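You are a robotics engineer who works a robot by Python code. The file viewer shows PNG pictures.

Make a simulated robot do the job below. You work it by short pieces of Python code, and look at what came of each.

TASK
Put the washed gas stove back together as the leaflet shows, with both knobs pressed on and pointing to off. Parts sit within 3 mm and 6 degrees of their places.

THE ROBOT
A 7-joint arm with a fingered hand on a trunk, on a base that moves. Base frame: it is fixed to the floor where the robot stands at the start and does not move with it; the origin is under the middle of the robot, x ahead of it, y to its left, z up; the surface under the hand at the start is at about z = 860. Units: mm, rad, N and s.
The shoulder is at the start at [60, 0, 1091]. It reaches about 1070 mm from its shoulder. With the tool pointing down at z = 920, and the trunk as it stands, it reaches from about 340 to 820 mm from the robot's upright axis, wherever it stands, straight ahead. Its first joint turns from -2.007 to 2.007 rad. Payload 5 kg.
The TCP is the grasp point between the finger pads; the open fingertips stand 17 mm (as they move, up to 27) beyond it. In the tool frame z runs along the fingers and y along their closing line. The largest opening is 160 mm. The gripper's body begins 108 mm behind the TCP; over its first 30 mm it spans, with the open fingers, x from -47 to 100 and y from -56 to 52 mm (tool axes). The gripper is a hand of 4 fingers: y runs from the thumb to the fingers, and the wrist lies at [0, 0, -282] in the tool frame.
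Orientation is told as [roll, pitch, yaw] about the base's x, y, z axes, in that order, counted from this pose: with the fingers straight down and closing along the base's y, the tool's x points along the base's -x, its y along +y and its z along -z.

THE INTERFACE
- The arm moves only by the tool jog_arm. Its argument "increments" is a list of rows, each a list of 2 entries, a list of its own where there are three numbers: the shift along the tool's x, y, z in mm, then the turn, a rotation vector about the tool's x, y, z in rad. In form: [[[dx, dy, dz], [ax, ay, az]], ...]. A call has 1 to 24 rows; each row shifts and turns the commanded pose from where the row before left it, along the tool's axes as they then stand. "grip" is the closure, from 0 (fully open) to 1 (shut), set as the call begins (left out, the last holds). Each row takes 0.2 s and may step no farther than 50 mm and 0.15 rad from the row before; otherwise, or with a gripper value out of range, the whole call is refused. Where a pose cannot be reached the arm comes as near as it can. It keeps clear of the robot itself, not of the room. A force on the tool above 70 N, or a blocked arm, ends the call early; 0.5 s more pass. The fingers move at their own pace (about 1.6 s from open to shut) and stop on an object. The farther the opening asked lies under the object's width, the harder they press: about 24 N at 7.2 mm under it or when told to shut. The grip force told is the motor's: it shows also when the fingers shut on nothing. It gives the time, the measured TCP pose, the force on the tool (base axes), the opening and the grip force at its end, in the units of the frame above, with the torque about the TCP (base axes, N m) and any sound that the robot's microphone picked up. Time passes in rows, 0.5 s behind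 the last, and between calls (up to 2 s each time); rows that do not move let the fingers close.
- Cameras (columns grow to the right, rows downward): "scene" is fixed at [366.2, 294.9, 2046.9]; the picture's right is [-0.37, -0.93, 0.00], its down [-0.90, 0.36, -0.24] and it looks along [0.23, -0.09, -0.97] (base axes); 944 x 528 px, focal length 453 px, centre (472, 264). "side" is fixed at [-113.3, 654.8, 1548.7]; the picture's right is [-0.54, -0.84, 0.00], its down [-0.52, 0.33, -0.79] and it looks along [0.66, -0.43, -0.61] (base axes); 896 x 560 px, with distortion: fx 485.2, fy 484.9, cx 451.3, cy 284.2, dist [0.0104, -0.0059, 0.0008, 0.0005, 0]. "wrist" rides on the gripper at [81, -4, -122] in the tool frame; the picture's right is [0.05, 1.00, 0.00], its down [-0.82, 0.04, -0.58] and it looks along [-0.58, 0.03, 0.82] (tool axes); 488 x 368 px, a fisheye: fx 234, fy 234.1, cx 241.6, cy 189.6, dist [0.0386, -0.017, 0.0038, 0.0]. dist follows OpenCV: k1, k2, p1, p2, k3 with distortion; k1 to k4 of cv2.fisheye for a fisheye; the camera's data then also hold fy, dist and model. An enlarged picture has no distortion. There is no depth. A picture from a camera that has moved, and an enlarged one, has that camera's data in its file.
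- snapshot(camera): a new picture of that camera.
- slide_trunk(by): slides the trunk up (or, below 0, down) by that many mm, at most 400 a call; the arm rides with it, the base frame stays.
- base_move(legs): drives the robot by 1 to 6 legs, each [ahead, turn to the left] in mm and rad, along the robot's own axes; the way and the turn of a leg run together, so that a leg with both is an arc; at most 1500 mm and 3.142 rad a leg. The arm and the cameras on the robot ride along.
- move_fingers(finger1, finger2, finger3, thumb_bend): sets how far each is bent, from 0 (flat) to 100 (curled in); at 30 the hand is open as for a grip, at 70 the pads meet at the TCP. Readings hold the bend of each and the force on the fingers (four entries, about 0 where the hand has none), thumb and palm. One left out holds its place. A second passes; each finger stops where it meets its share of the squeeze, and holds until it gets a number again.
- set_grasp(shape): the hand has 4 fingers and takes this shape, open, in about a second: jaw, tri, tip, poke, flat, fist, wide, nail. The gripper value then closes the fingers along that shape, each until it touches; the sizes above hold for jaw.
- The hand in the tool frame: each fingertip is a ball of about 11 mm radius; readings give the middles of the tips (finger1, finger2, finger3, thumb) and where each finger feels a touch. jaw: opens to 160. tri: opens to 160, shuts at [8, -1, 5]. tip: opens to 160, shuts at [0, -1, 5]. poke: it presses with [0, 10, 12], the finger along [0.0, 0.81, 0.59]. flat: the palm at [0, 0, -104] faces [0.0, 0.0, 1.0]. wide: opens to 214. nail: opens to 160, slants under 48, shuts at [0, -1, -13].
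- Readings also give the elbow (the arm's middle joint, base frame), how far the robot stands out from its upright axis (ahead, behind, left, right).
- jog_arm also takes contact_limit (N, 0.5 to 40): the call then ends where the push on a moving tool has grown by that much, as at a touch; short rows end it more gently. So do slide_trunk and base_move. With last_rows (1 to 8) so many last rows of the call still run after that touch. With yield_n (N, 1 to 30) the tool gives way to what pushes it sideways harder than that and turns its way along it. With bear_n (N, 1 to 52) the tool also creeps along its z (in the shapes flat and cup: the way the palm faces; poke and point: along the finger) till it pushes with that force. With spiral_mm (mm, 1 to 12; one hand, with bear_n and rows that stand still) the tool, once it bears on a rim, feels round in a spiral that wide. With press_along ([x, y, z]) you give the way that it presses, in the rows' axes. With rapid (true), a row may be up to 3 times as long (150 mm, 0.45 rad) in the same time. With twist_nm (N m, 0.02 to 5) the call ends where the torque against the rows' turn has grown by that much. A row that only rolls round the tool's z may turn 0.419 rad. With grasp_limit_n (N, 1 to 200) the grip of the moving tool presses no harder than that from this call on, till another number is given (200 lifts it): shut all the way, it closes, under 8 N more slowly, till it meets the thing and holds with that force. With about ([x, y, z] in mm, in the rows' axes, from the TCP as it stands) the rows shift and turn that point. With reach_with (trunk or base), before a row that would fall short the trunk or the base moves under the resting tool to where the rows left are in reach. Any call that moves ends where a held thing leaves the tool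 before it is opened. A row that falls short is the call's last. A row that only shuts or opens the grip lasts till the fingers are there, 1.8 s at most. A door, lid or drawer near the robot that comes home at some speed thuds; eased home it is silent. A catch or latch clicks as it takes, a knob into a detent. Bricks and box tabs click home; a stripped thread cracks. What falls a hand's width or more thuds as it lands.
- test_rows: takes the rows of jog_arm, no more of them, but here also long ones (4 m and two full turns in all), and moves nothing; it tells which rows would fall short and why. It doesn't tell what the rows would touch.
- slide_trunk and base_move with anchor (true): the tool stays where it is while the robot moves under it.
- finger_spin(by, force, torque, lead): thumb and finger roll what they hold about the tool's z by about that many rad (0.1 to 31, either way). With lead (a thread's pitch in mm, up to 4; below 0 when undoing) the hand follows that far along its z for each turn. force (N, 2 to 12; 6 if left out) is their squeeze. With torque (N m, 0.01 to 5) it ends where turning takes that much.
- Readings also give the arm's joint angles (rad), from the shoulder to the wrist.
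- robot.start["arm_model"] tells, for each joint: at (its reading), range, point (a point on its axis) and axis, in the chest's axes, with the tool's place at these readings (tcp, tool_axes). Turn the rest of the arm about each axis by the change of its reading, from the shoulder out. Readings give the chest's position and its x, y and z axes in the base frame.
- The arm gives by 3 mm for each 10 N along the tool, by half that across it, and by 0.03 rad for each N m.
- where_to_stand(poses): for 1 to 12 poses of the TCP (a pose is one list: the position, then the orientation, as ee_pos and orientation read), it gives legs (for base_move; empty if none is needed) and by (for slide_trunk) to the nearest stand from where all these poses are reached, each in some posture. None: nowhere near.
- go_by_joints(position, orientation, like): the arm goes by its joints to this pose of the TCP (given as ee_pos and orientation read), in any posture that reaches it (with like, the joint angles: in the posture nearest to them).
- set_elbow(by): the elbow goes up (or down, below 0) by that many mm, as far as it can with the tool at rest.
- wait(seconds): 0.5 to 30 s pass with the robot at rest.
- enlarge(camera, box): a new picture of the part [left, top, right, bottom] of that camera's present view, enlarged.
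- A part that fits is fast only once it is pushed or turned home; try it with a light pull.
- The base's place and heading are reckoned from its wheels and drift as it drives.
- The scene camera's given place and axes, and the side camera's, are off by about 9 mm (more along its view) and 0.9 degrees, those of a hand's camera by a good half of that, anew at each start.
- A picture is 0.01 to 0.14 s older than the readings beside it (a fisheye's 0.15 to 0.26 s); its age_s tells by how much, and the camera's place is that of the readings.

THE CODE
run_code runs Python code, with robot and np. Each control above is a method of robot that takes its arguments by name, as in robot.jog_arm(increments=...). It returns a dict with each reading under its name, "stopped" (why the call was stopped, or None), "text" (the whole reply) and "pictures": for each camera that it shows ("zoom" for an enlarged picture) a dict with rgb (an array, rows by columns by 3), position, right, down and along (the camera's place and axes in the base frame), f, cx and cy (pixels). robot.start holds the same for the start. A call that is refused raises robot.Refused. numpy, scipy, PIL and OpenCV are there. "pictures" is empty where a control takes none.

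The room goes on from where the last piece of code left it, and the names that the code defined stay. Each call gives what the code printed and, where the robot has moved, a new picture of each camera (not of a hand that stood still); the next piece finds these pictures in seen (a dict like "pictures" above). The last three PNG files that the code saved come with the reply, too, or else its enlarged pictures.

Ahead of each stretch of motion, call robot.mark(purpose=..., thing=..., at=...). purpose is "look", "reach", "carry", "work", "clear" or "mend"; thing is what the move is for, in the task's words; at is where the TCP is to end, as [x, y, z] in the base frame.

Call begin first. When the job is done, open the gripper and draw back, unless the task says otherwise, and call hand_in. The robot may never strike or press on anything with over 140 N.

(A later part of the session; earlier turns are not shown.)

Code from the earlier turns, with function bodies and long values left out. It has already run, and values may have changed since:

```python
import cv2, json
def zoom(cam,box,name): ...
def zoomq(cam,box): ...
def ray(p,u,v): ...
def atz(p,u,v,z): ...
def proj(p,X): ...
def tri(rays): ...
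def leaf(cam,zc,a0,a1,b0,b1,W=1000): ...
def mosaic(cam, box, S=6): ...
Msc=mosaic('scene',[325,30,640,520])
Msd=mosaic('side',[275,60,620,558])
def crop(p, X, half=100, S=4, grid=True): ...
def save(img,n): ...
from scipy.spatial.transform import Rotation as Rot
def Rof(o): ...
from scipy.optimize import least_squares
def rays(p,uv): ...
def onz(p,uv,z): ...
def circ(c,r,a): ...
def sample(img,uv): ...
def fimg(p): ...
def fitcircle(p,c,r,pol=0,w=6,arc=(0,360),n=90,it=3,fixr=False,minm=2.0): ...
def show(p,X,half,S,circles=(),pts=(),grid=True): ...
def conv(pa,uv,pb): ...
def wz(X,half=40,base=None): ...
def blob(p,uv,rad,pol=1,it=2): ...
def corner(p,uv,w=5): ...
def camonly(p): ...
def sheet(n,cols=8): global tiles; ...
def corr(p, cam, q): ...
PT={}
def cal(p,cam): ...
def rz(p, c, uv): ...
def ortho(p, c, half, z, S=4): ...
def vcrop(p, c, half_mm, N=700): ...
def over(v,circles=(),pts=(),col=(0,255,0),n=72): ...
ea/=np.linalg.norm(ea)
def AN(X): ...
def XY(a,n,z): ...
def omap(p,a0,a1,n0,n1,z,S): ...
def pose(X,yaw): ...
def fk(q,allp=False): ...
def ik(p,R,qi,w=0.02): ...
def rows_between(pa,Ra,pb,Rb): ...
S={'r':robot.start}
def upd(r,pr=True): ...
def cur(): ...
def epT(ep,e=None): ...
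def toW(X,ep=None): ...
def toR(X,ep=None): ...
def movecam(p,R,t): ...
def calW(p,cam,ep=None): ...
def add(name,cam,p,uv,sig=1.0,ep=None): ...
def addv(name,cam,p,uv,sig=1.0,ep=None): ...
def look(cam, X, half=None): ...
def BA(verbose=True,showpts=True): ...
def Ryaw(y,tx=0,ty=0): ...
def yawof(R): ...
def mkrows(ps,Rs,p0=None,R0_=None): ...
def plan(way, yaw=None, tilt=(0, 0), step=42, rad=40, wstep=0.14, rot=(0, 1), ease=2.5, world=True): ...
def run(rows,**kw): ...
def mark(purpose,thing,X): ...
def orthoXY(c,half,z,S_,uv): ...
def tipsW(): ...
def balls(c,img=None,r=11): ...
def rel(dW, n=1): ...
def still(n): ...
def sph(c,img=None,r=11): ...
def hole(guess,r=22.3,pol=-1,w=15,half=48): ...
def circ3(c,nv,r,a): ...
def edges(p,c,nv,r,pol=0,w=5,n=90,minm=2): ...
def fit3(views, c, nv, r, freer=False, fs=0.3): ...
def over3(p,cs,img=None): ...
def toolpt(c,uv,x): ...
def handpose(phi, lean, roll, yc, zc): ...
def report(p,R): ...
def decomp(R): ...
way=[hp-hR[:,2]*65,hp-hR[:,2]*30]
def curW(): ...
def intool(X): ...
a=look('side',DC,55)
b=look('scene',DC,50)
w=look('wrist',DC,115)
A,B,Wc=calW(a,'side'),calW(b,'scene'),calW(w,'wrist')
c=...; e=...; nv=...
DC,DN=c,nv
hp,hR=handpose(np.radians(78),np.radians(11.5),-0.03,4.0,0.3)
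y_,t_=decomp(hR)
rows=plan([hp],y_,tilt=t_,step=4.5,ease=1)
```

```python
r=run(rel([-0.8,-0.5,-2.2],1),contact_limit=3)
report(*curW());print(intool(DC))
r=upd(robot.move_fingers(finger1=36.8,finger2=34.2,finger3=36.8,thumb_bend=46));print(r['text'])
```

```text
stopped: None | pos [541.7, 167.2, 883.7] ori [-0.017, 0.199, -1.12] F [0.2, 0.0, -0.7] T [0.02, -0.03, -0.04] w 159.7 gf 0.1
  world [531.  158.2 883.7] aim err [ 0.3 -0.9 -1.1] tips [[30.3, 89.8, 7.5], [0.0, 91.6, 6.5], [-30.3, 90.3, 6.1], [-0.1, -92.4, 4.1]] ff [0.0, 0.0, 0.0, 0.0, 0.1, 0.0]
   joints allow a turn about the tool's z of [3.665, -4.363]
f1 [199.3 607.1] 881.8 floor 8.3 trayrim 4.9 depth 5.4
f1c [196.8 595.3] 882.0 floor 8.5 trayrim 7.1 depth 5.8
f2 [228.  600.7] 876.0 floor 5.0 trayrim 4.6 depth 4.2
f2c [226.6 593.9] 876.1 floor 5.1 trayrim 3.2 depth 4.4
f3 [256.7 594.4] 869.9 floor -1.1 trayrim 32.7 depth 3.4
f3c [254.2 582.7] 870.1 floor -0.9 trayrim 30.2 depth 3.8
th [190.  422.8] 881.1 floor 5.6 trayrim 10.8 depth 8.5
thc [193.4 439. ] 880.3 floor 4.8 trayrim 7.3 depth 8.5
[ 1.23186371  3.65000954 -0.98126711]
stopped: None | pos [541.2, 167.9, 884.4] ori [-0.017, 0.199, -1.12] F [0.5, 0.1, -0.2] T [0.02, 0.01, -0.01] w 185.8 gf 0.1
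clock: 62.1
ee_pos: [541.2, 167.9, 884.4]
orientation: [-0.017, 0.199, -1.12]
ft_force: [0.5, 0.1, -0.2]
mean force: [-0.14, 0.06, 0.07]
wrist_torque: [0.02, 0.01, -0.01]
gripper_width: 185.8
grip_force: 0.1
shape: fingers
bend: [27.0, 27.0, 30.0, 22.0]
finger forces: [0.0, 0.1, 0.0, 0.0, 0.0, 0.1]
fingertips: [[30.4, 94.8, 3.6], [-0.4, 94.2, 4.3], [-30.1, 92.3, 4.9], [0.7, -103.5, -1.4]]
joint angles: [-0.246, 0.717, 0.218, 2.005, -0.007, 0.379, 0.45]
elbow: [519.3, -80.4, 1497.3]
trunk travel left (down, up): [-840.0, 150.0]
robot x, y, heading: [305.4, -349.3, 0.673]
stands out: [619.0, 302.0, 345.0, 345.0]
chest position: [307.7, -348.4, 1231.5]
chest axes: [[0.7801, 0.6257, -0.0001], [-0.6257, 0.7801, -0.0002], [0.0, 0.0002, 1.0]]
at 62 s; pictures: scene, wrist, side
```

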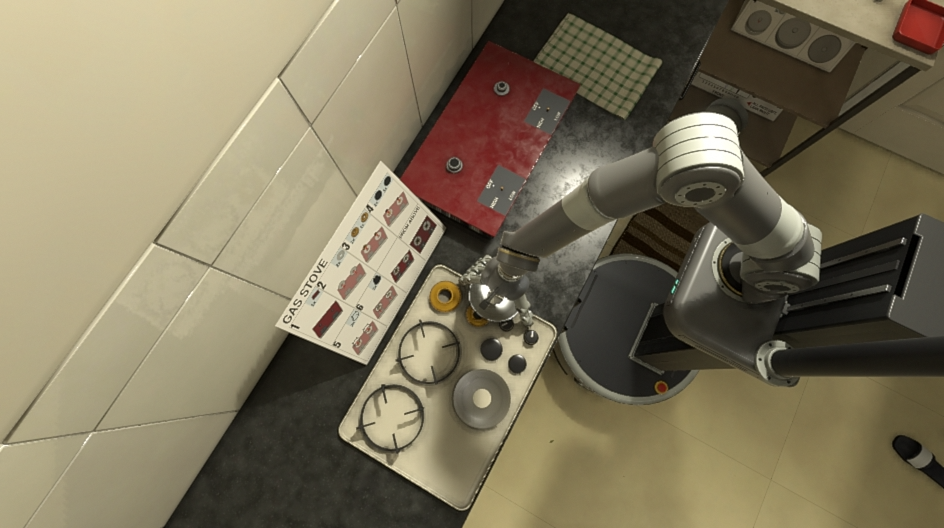

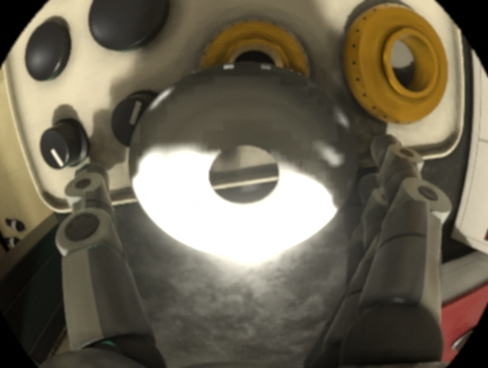

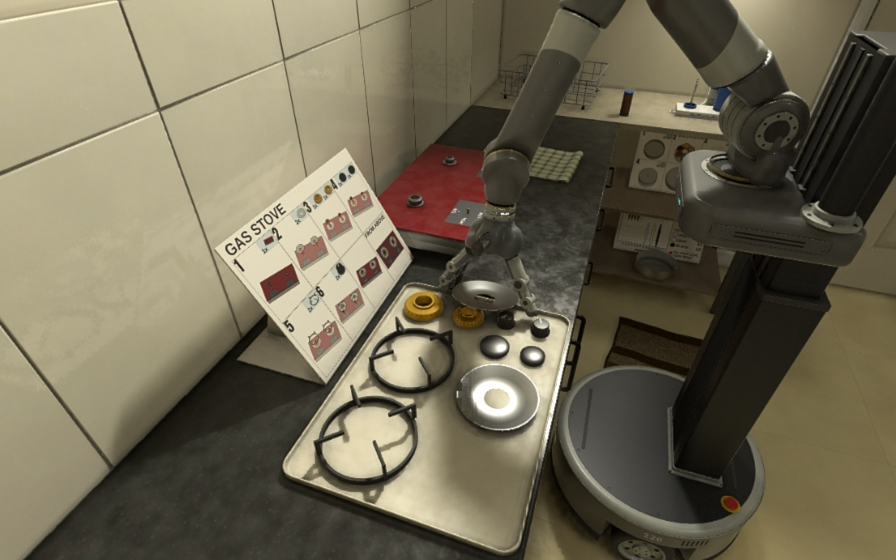

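```python
r=upd(robot.wait(seconds=0.5));print(r['text'])
```

```text
stopped: None | pos [541.2, 167.9, 884.5] ori [-0.017, 0.199, -1.12] F [-0.1, -0.3, 0.0] T [0.0, 0.01, 0.02] w 188.6 gf 0.1
clock: 62.6
ee_pos: [541.2, 167.9, 884.5]
orientation: [-0.017, 0.199, -1.12]
ft_force: [-0.1, -0.3, 0.0]
mean force: [0.34, 0.05, 0.12]
wrist_torque: [0.0, 0.01, 0.02]
gripper_width: 188.6
grip_force: 0.1
shape: fingers
bend: [27.0, 29.0, 31.0, 21.0]
finger forces: [0.1, 0.1, 0.0, 0.0, 0.0, 0.0]
fingertips: [[30.4, 94.8, 3.6], [-0.6, 92.1, 5.4], [-31.1, 88.0, 6.2], [-0.4, -106.9, -2.7]]
joint angles: [-0.246, 0.717, 0.218, 2.005, -0.007, 0.379, 0.45]
elbow: [519.3, -80.4, 1497.3]
trunk travel left (down, up): [-840.0, 150.0]
robot x, y, heading: [305.4, -349.3, 0.673]
stands out: [619.0, 302.0, 345.0, 345.0]
chest position: [307.8, -348.4, 1231.5]
chest axes: [[0.7801, 0.6257, -0.0001], [-0.6257, 0.7801, -0.0001], [0.0, 0.0002, 1.0]]
at 63 s; pictures: scene, wrist, side
```

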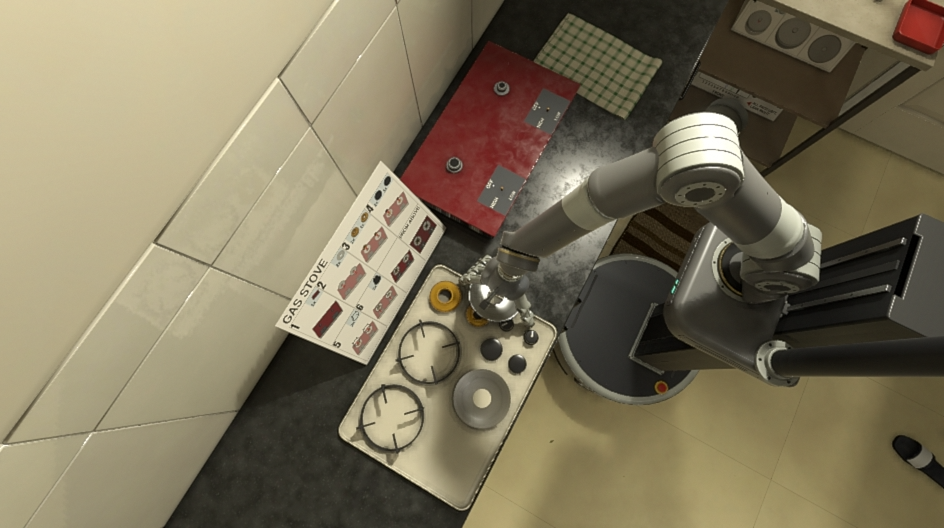

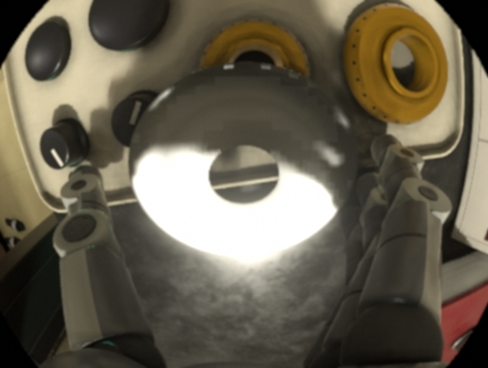

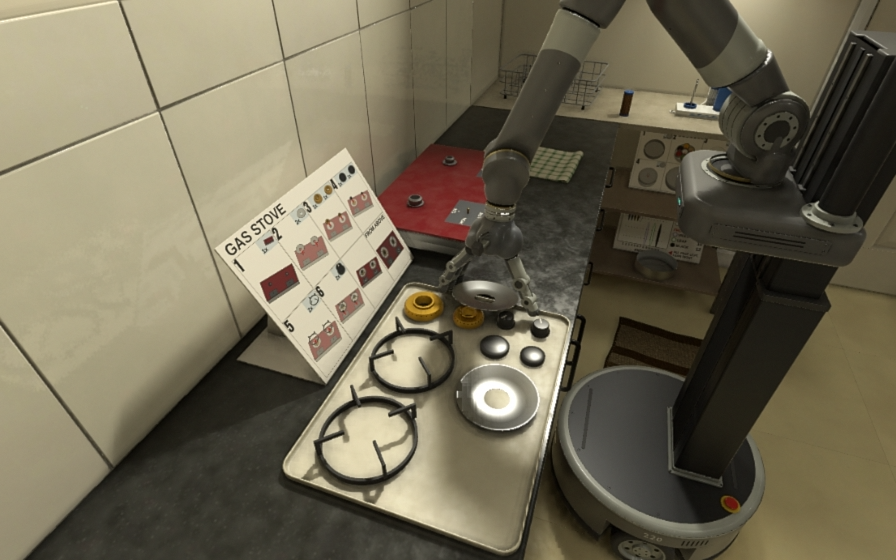

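```python
p,R=curW();d=intool(DC);print(d)
r=run(rel(R@np.array([d[0]-.5,d[1]+1,0]),1)+[[[0.,0.,0.],[0.,0.,0.]]]*2,grip=0.0)
print(intool(DC),r['shape'],r['bend'])
if not r['stopped'] and r['shape']=='jaw' and abs(r['fingertips'][3][1]+92)<3:
    r=run(still(7),grip=0.3,grasp_limit_n=8)
```

```text
[ 0.24253459  3.8055426  -0.36723344]
stopped: None | pos [543.7, 169.9, 883.4] ori [-0.017, 0.199, -1.12] F [0.7, -0.1, 0.3] T [-0.04, -0.01, 0.0] w 160.2 gf 0.1
  world [533.  160.9 883.4] aim err [-1.9  0.1 -1. ] tips [[30.8, 90.8, 6.0], [-0.1, 90.4, 5.3], [-29.8, 91.4, 6.5], [0.3, -92.6, 5.6]] ff [0.0, 0.0, 0.1, 0.0, 0.1, 0.0]
   mean force [0.25, -0.51, 0.18]
   joints allow a turn about the tool's z of [3.665, -4.363]
[-0.23697044  0.66365826 -1.5328396 ] jaw [30.0, 30.0, 29.0, 26.0]
stopped: None | pos [545.0, 171.0, 885.0] ori [-0.009, 0.195, -1.12] F [-0.2, 0.6, 2.3] T [-0.03, -0.26, 0.0] w 129.1 gf 8.5
  world [534.3 162.1 885. ] aim err [1.3 1.1 1.6] tips [[30.3, 68.7, 6.7], [0.6, 77.2, 6.0], [-29.9, 73.8, 5.5], [-0.6, -80.4, 4.9]] ff [0.1, 5.4, 5.4, 0.0, 7.7, 0.0]
   mean force [-0.01, -0.05, 1.92]
   touch [None, [0.9, 69.5, 0.1], [-33.4, 74.2, 10.8], [-1.7, -70.7, -3.7]]
   joints allow a turn about the tool's z of [3.665, -4.363]
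at 65 s; pictures: scene, wrist, side
```

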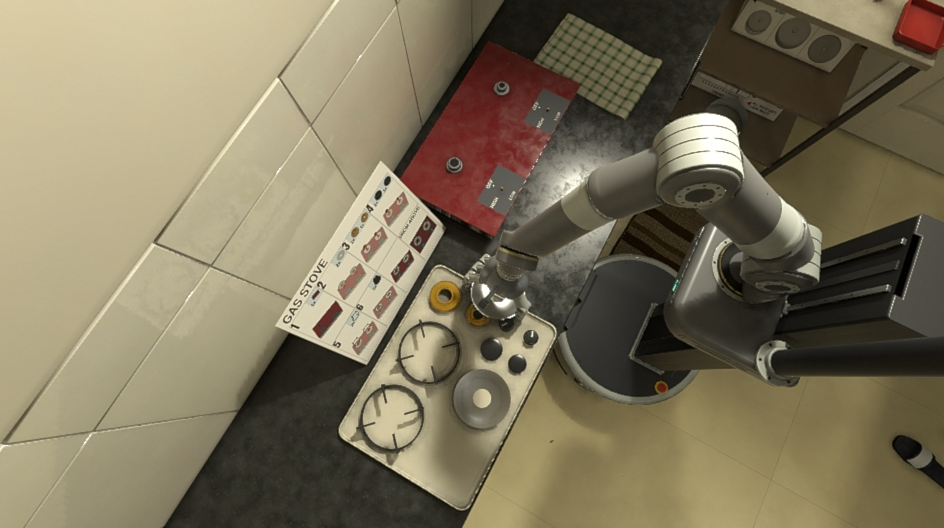

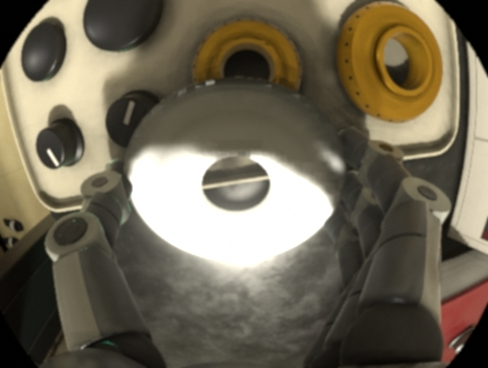

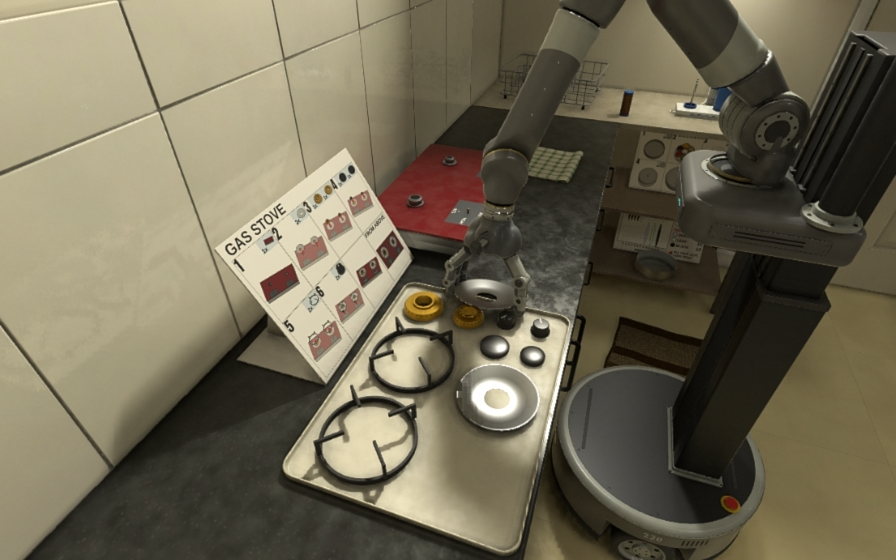

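```python
def dishpics(c):
    a=look('side',c,55);b=look('scene',c,50);w=look('wrist',c,125)
    return calW(a,'side'),calW(b,'scene'),calW(w,'wrist')
A,B,Wc=dishpics(DC)
save(sph(A,over3(A,[(DC,DN,71.7)])),'a');save(sph(B,over3(B,[(DC,DN,71.7)])),'b');save(cv2.resize(over3(Wc,[(DC,DN,71.7)]),None,fx=2,fy=2),'c')
```

```text
at 65 s; pictures: a.png, b.png, c.png
```

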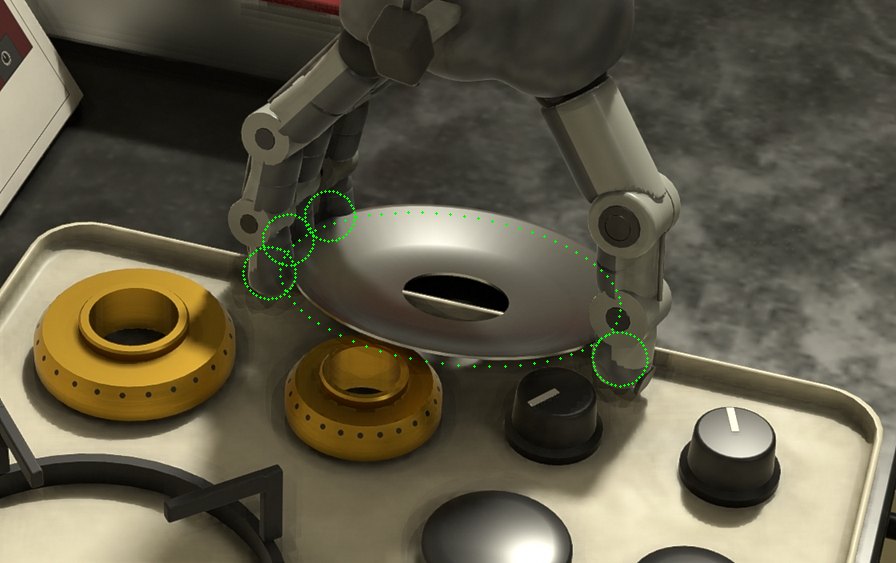

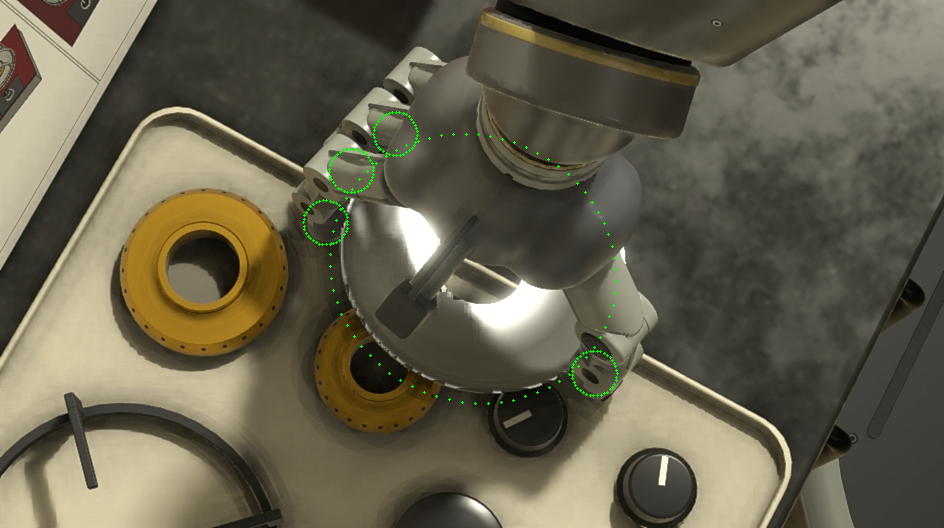

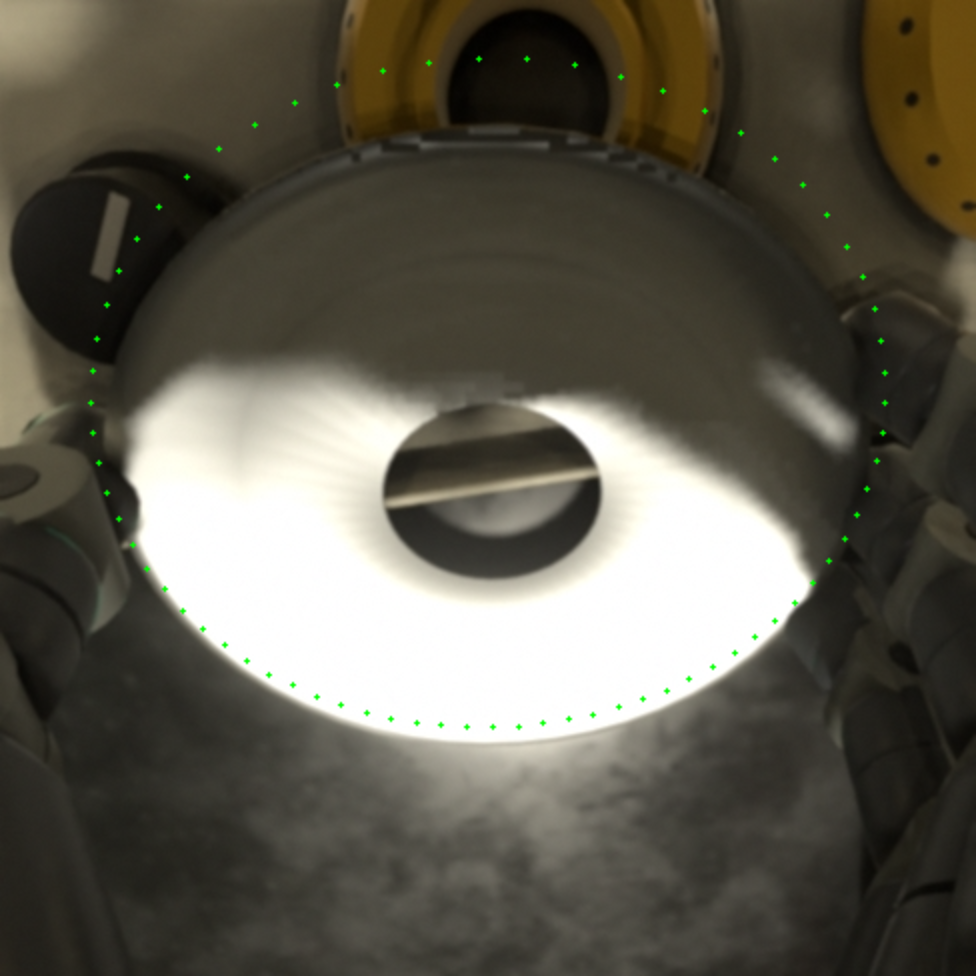

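```python
def fitdish(cams,c,nv,ws=(10,5,3),r=71.7):
    for w_ in ws:
        V=[(P,edges(P,c,nv,r,0,w=w_)) for P in cams]
        c,nv,r_,e=fit3(V,c,nv,r,fs=.2+w_*.05)
    p,R=curW()
    print('dish',c.round(1),'AN',AN(c).round(1),'n',nv.round(3),'e',round(e,2),'tool',intool(c).round(1),'n tool',(-R.T@nv).round(3))
    return c,nv
c,nv=fitdish((A,B,Wc),DC+7*ea-[0,0,1.5],DN)
save(np.hstack([over3(A,[(c,nv,71.7),(c-nv*10,nv,22.5)])[:488,200:700],over3(Wc,[(c,nv,71.7),(c-nv*10,nv,22.5)])]),'a')
```

```text
dish [537.  154.2 883. ] AN [217.1 514.8] n [ 0.139 -0.196  0.971] e 0.39 tool [-8.4 -1.1  0.3] n tool [ 0.045 -0.028  0.999]
at 65 s; pictures: a.png
```

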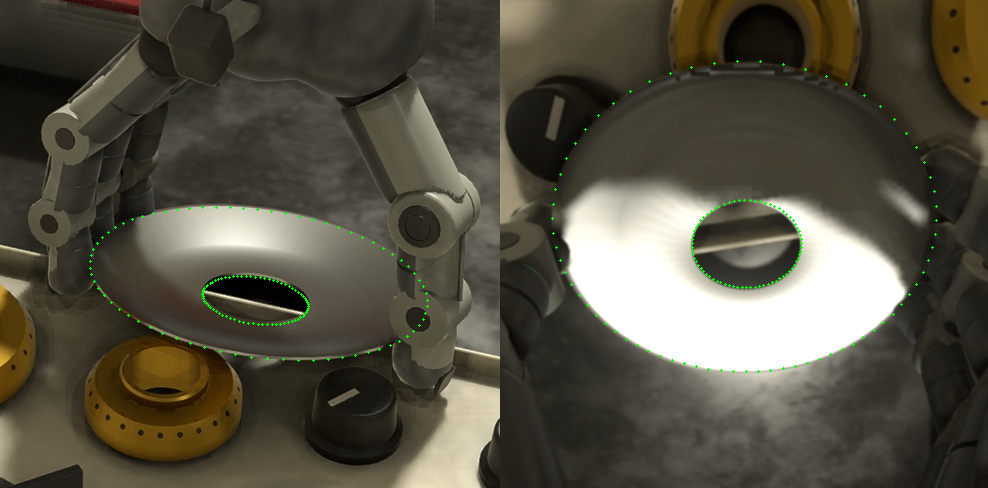

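```python
mark('carry','drip dish',[*PT['postL'][:2],946])
r=run(rel([0,0,4],2)+rel([0,0,12],3))
p,R=curW()
A,B,Wc=dishpics(p+R@[-8.4,-1.1,.3])
c,nv=fitdish((A,Wc),p+R@[-8.4,-1.1,.3],-R@[.045,-.028,1])
save(np.hstack([over3(A,[(c,nv,71.7),(c-nv*10,nv,22.5)])[:488,200:700],over3(Wc,[(c,nv,71.7),(c-nv*10,nv,22.5)])]),'a')
```

```text
stopped: None | pos [545.6, 169.8, 899.4] ori [-0.015, 0.198, -1.12] F [-0.4, -0.4, -0.9] T [0.0, -0.01, 0.0] w 129.1 gf 8.0
  world [534.9 160.9 899.4] aim err [ 0.6 -1.2  2.4] tips [[30.3, 68.7, 6.7], [0.6, 77.2, 6.0], [-29.9, 73.8, 5.5], [-0.6, -80.4, 4.9]] ff [0.0, 5.4, 2.7, 0.0, 7.9, 0.0]
   touch [None, [1.1, 69.9, 0.6], [-29.0, 65.9, 1.8], [-0.6, -71.0, -4.5]]
   joints allow a turn about the tool's z of [3.665, -4.189]
dish [536.6 153.6 898.6] AN [217.4 514.1] n [ 0.147 -0.191  0.97 ] e 0.2 tool [-7.3 -1.7 -0.6] n tool [ 0.041 -0.032  0.999]
at 67 s; pictures: scene, wrist, side, a.png
```

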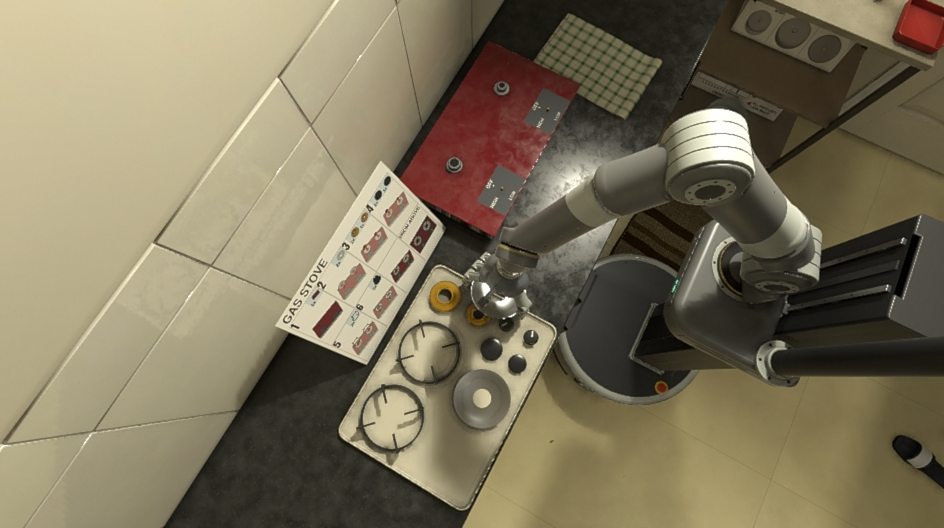

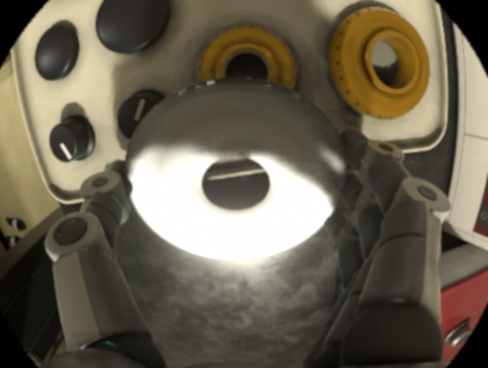

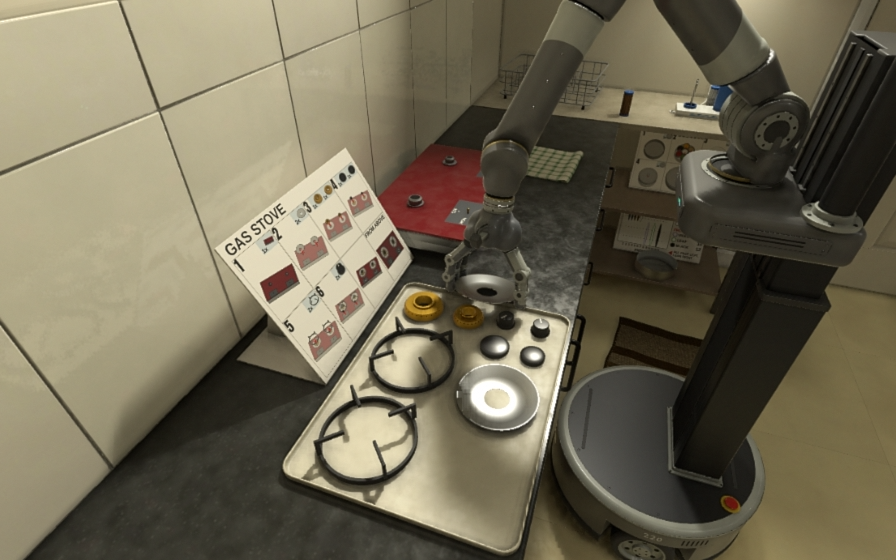

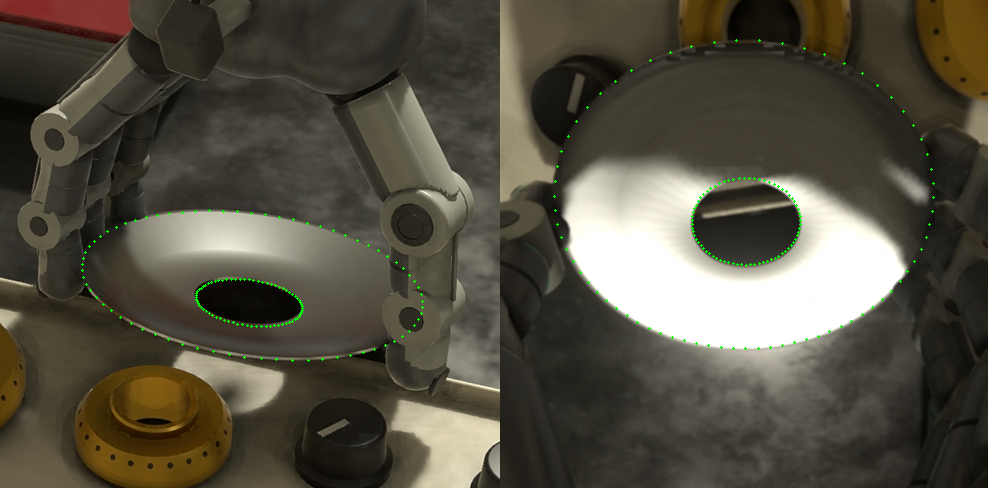

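```python
def planfit(way,yaw,step=30,**kw):
    for stp in np.arange(step,50,1.):
        rows=plan(way,yaw,step=stp,**kw)
        if len(rows)<=24: break
    print('rows',len(rows),'step',stp); return rows
p,R=curW();yawP=-1.0
off=Ryaw(yawP)@np.array([-7.0,-2.0,0]);tg=PT['postL']-off
way=[[p[0],p[1],975],XY(385,630,985),[tg[0],tg[1],985],[tg[0],tg[1],968]]
rows=planfit(way,yawP,tilt=(0,0),step=30,rad=50,ease=3,rot=(.05,.6))
r=run(rows)
```

```text
rows 18 step 30.0
stopped: None | pos [906.5, 143.2, 967.8] ori [0.002, 0.0, -1.014] F [-0.4, -0.6, -1.1] T [0.01, 0.03, 0.0] w 129.5 gf 8.0
  world [896.1 138.5 967.8] aim err [ 0.4  0.1 -0.2] tips [[30.3, 68.7, 6.7], [0.6, 77.2, 6.0], [-30.3, 74.3, 7.2], [-0.6, -80.4, 4.9]] ff [0.1, 5.5, 2.3, 0.0, 7.9, 0.0]
   touch [None, [1.3, 70.7, 0.6], [-28.7, 65.8, 2.4], [-0.9, -70.8, -3.7]]
   joints allow a turn about the tool's z of [4.014, -2.967]
at 71 s; pictures: scene, wrist, side
```

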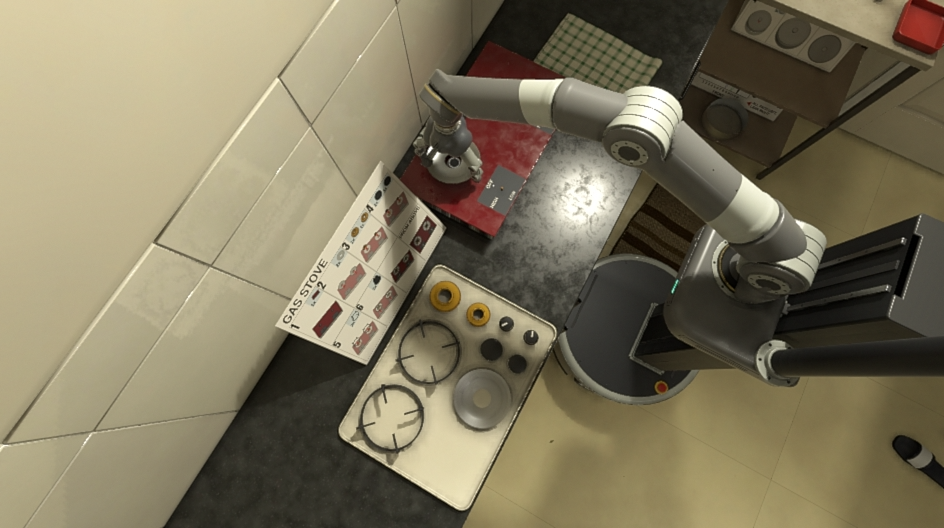

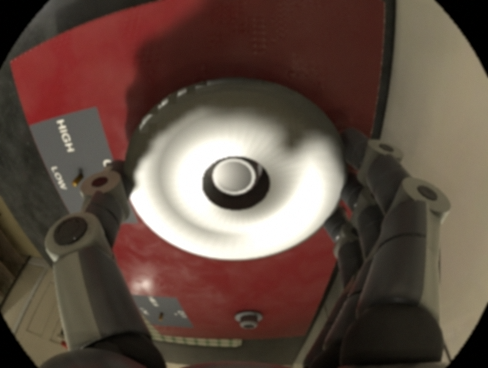

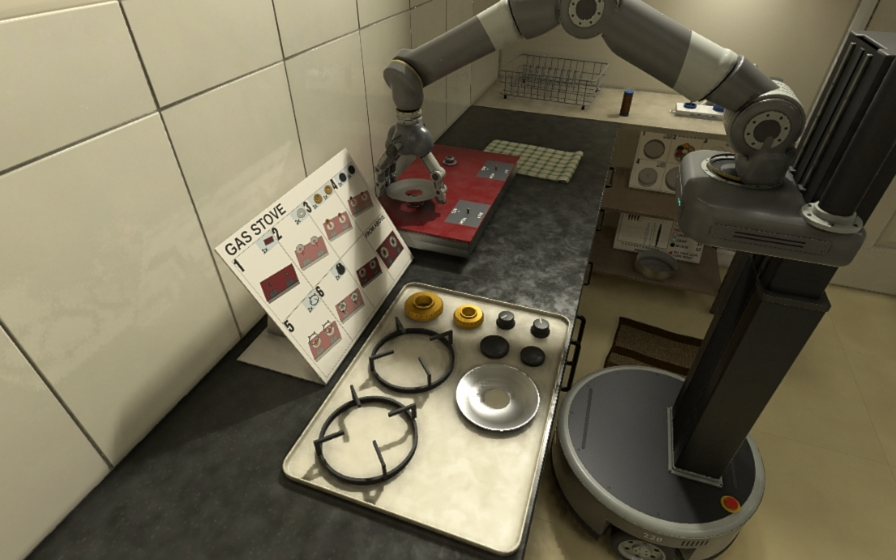

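```python
w=look('wrist',PT['postL'],42);W=calW(w,'wrist')
F=fitcircle(W,PT['postL'],12.8,0,w=10,it=4);print(F['c'],F['r'],F['n'],F['rms'],PT['postL'])
w2=look('wrist',PT['postR'],40);W2=calW(w2,'wrist')
F2=fitcircle(W2,PT['postR'],8.8,1,w=8,it=4);print(F2['c'],F2['r'],F2['n'],F2['rms'],PT['postR'])
w3=look('wrist',PT['pL2']*.5+PT['stemL']*.5,48);W3=calW(w3,'wrist')
w4=look('wrist',PT['dotR'],40);W4=calW(w4,'wrist')
pp=[PT[k] for k in('postL','postR','stemL','stemR','dotL','dotR','pL1','pL2','pR1','pR2')]
save(np.vstack([np.hstack([over(W,[(F['c'],F['r'])],pp),over(W2,[(F2['c'],F2['r'])],pp)]),np.hstack([over(W3,[],pp),over(W4,[],pp)])]),'a')
```

```text
[897.56169275 130.89062226 946.90732652] 13.992338742981667 45 0.08876757543168505 [897.71041581 131.47616538 946.90732652]
[1067.26346791  -79.51989462  946.88728592] 8.677620921913283 90 0.12570432640286736 [1066.03934055  -79.10132319  946.88728592]
at 71 s; pictures: a.png
```

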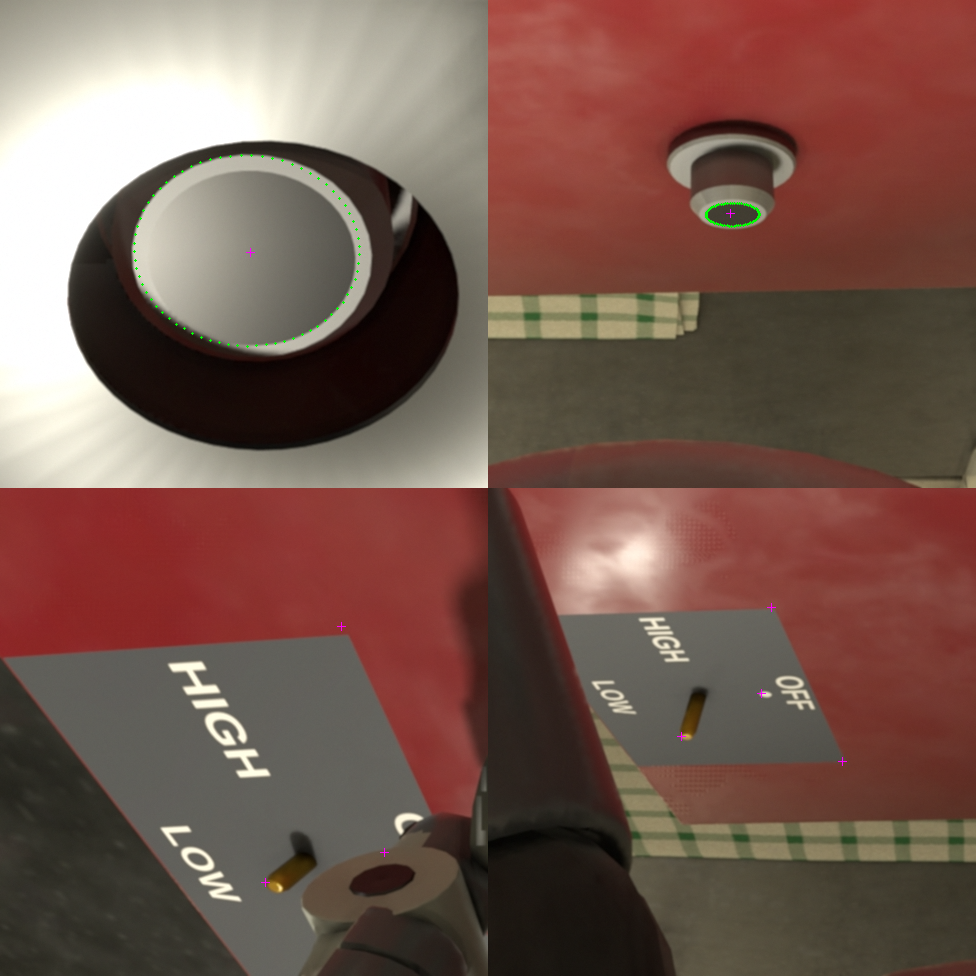

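```python
F=fitcircle(W,PT['postL'],14.8,-1,w=10,it=4);print(F['c'],F['r'],F['n'],F['rms'],PT['postL'])
for M,nm in((Msc,'scene'),(Msd,'side')):
    G=fitcircle(cal(M,nm),PT['postL'],14.8,-1,w=3,it=3);print(nm,G['c'],G['r'],G['n'])
addv('postL','wrist',w,F['uv'],1.5);addv('postR','wrist',w2,F2['uv'],.7)
addv('pL2','wrist',w3,corner(w3,(349,147)),1.5);addv('stemL','wrist',w3,(275.5,398),1.5)
addv('dotR','wrist',w4,blob(w4,(278,206),9)[0],.7);addv('pR2','wrist',w4,corner(w4,(287,120)),1);addv('pR1','wrist',w4,corner(w4,(356,274)),1);addv('stemR','wrist',w4,(199,248.5),1)
sheet('a')
BA()
p,R=curW()
A,B,Wc=dishpics(p+R@[-7.3,-1.7,0])
c,nv=fitdish((A,B,Wc),p+R@[-7.3,-1.7,0],-R@[.041,-.032,1])
W=calW(w,'wrist')
def fithole(cams,c,nv,r=22.6,w=6):
    # hole's top edge with the normal fixed; free centre
    for w_ in (w,3):
        V=[(P,edges(P,c,nv,r,0,w=w_*(2 if P['f']/np.linalg.norm(c-P['position'])>5 else 1))) for P in cams]
        def f(q):
            out=[]
            for P,e in V:
                o,d=rays(P,e);X=o+d*(((q[:3]-o)@nv)/(d@nv))[:,None]; out.append(np.linalg.norm(X-q[:3],axis=1)-q[3])
            return np.concatenate(out)
        s=least_squares(f,np.r_[c,r],loss='cauchy',f_scale=.2);c=s.x[:3];r=s.x[3]
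    print('hole',c.round(1),'r',round(r,2),'e',np.median(np.abs(s.fun)).round(2));return c,r
h,hr=fithole((A,B,W),c-nv*10,nv)
print('rim-based hole',(c-nv*10).round(1),'post',PT['postL'].round(1))
save(np.hstack([over3(A,[(c,nv,71.7),(h,nv,hr)])[:488,200:700],over3(B,[(c,nv,71.7),(h,nv,hr),(PT['postL'],[0,0,1],15)])[:488,220:720],over3(W,[(h,nv,hr),(PT['postL'],[0,0,1],15)])]),'b')
```

```text
[898.55698683 130.52908879 946.90732652] 14.920660916593038 71 0.03629798234127088 [897.71041581 131.47616538 946.90732652]
scene [897.65392024 131.50671211 946.90732652] 15.000094900721445 90
side [897.50539596 131.47146486 946.90732652] 15.084085670203786 79
side [-2.1  0.8  0.9] [-0.11 -0.36 -0.58] sd [1.9 1.  1.3] [0.05 0.1  0.1 ]
scene [  3.3  -4.4 -11.6] [-0.2  -0.16  0.7 ] sd [2.  1.9 1.1] [0.09 0.1  0.11]
wrist [ 2.7 -3.3  2.7] [-0.46 -0.45  0.18] sd [0.5 0.6 0.7] [0.07 0.08 0.07]
epoch 1 [ -4.6849 -11.6361   0.0114] [1.0222 0.8741 0.0018]
view 21 [-0.14  0.19  0.22] [-0.1  1.  -1. ]
bB [584.1 285.3 886.7] [0.8 0.8 0.7]
bS [505.8 222.9 886.6] [0.7 0.8 0.7]
d1h [307.4 295.1 865. ] [0.8 0.9 0.6]
d2h [207.4 420.2 865.1] [0.9 0.9 0.6]
dotL [804.3  55.7 927.7] [0.8 0.9 0.8]
dotR [ 972.8 -155.5  927.7] [1.1 1.2 0.8]
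f1 [ 514.4  114.9 1185. ] [0.5 0.5 0.5]
hA [ 502.8   95.1 1250.3] [0.8 0.9 0.9]
m1 [455.3 170.6 885.9] [0.7 0.8 0.7]
m2 [405.4 114.9 885.9] [0.7 0.8 0.7]
pL1 [855.7  20.1 927.7] [0.8 1.  0.8]
pL2 [780.9 113.9 927.7] [0.8 0.9 0.8]
pR1 [1024.1 -191.3  927.7] [1.2 1.3 0.8]
pR2 [949.4 -97.4 927.7] [1.  1.2 0.8]
postL [897.9 130.6 946.9] [0.8 1.1 0.8]
postR [1066.3  -80.6  946.9] [1.1 1.3 0.8]
s1t0 [500.8 372.8 909.5] [0.9 0.8 0.7]
s1t1 [468.4 412.6 909.5] [1.  0.8 0.7]
s1t2 [460.8 340.8 909.6] [0.9 0.8 0.7]
s1t3 [428.3 381.  909.5] [0.9 0.8 0.7]
s2t0 [387.6 515.  909.6] [1.1 0.8 0.7]
s2t1 [355.3 554.8 909.5] [1.1 0.9 0.7]
s2t2 [347.  483.  909.6] [1.  0.9 0.7]
s2t3 [314.9 523.2 909.5] [1.1 0.9 0.7]
stemL [784.6  39.8 941. ] [0.8 0.9 0.8]
stemR [ 953.1 -171.5  940.9] [1.1 1.2 0.8]
dish [898.9 132.4 968.5] AN [461.4 782.8] n [ 0.053 -0.023  0.998] e 0.24 tool [-6.5 -0.9 -0.7] n tool [ 0.048 -0.034  0.998]
hole [898.6 133.1 960. ] r 22.62 e 0.14
rim-based hole [898.4 132.6 958.6] post [897.9 130.6 946.9]
at 71 s; pictures: a.png, b.png
```

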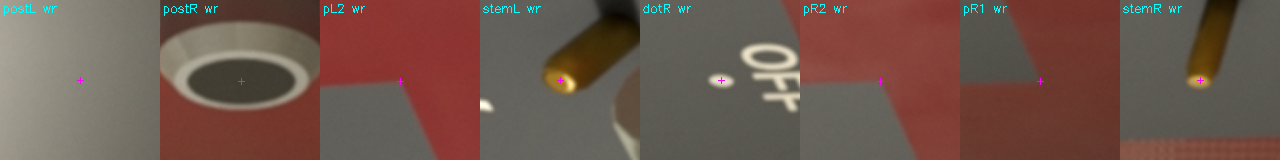

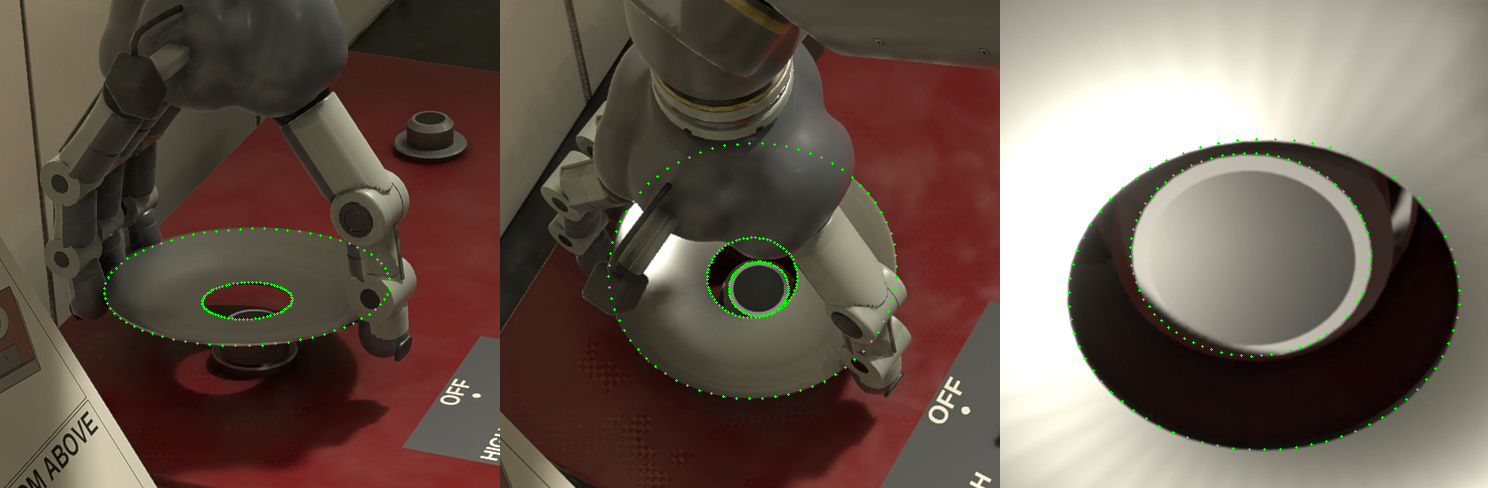

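```python
p,R=curW()
rows=plan([p+[-.6,-2.2,-6],p+[-.6,-2.2,-21]],None,tilt=(0,0),step=5,rad=2,ease=1)
r=run(rows,contact_limit=3)
def measure_dish(post,tl=[-6.5,-.9,-.7],nt=[.048,-.034,1],name='b'):
    p,R=curW()
    A,B,Wc=dishpics(p+R@tl)
    c,nv=fitdish((A,B,Wc),p+R@tl,-R@nt)
    W=calW(look('wrist',c-nv*10,48),'wrist');B2=calW(look('scene',c-nv*10,40),'scene')
    h,hr=fithole((A,B2,W),c-nv*9,nv)
    print('rim-based hole - post',(c-nv*10-post).round(1),'hole - post',(h-post).round(1))
    fl=(post-[0,0,15.5],[0,0,1],21.8)
    save(np.hstack([over3(A,[(c,nv,71.7),(h,nv,hr)])[:488,200:700],over3(B2,[(c,nv,71.7),(h,nv,hr)])[:488,220:720],over3(W,[(h,nv,hr)])]),name)
    return c,nv,h
c,nv,h=measure_dish(PT['postL'])
```

```text
stopped: None | pos [906.0, 142.0, 947.6] ori [0.004, 0.0, -1.014] F [0.3, -0.7, -0.9] T [0.01, -0.01, -0.01] w 129.5 gf 8.5
  world [895.7 137.2 947.6] aim err [0.1 1.  0.8] tips [[30.3, 68.7, 6.7], [0.6, 77.2, 6.0], [-30.3, 74.3, 7.2], [-0.6, -80.4, 4.9]] ff [0.0, 5.5, 2.3, 0.0, 7.7, 0.0]
   touch [None, [1.8, 69.7, -0.3], [-29.4, 66.4, 1.8], [-0.9, -70.4, -4.2]]
   joints allow a turn about the tool's z of [4.014, -2.967]
dish [897.7 130.9 947.8] AN [461.8 780.8] n [ 0.05  -0.034  0.998] e 0.27 tool [-6.4 -1.7 -0.2] n tool [ 0.055 -0.028  0.998]
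hole [896.8 131.9 939.6] r 22.39 e 0.18
rim-based hole - post [-0.7  0.7 -9.1] hole - post [-1.1  1.4 -7.3]
at 72 s; pictures: scene, wrist, side, b.png
```

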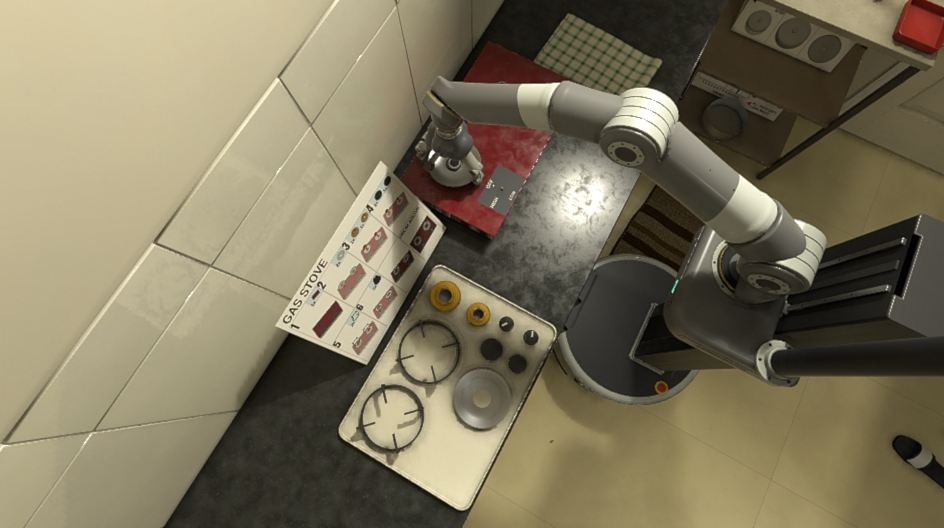

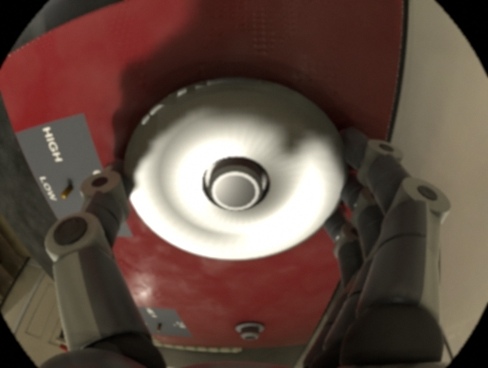

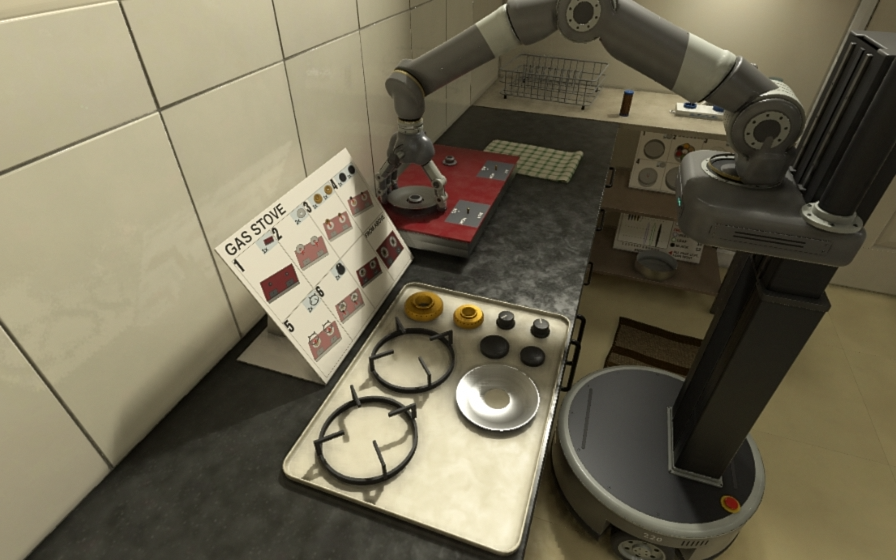

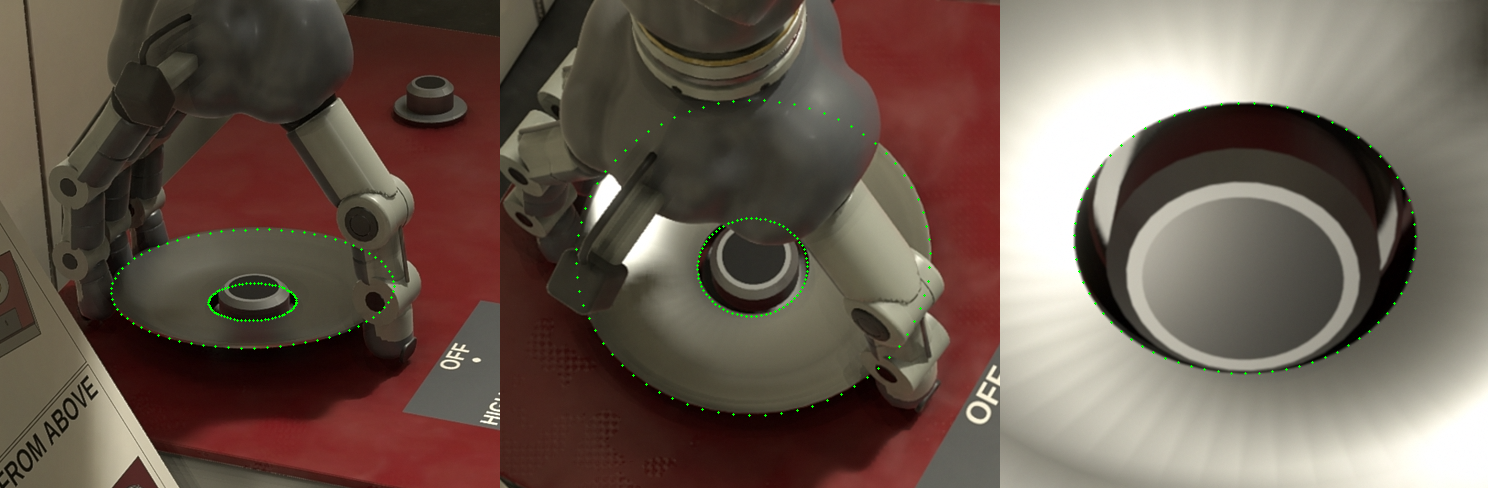

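```python
rows=rel(ea*1.0+[0,0,-1],1)+rel([0,0,-5],5)
r=run(rows,contact_limit=2)
c,nv,h=measure_dish(PT['postL'])
```

```text
stopped: stopped in row 3: the force on the tool changed by as much as was asked; the commanded pose now lies on the row's line, as far along as the tool got | pos [906.8, 140.0, 945.4] ori [0.006, 0.002, -1.013] F [0.5, -0.2, -0.2] T [0.07, -0.05, 0.05] w 129.2 gf 7.8
  world [896.5 135.2 945.4] aim err [ 0.8 -2.   2.8] tips [[30.3, 68.7, 6.7], [0.6, 77.2, 6.0], [-30.3, 74.3, 7.2], [-0.6, -80.4, 4.9]] ff [0.9, 5.5, 2.2, 0.0, 7.9, 0.1]
   touch [[29.2, 73.8, 16.5], [0.5, 69.5, 0.5], [-29.1, 65.8, 1.9], [-1.0, -71.7, -4.1]]
   joints allow a turn about the tool's z of [4.014, -2.967]
   stopped in row 3 the force on the tool changed by as much as was asked; the commanded pose now lies on the row's line, as far along as the tool got
dish [898.9 128.9 946.4] AN [464.1 780.5] n [ 0.048 -0.023  0.999] e 0.24 tool [-6.6 -1.4 -1. ] n tool [ 0.043 -0.035  0.998]
hole [898.9 129.4 937.5] r 22.8 e 0.21
rim-based hole - post [  0.5  -1.5 -10.5] hole - post [ 1.  -1.1 -9.5]
at 73 s; pictures: scene, wrist, side, b.png
```

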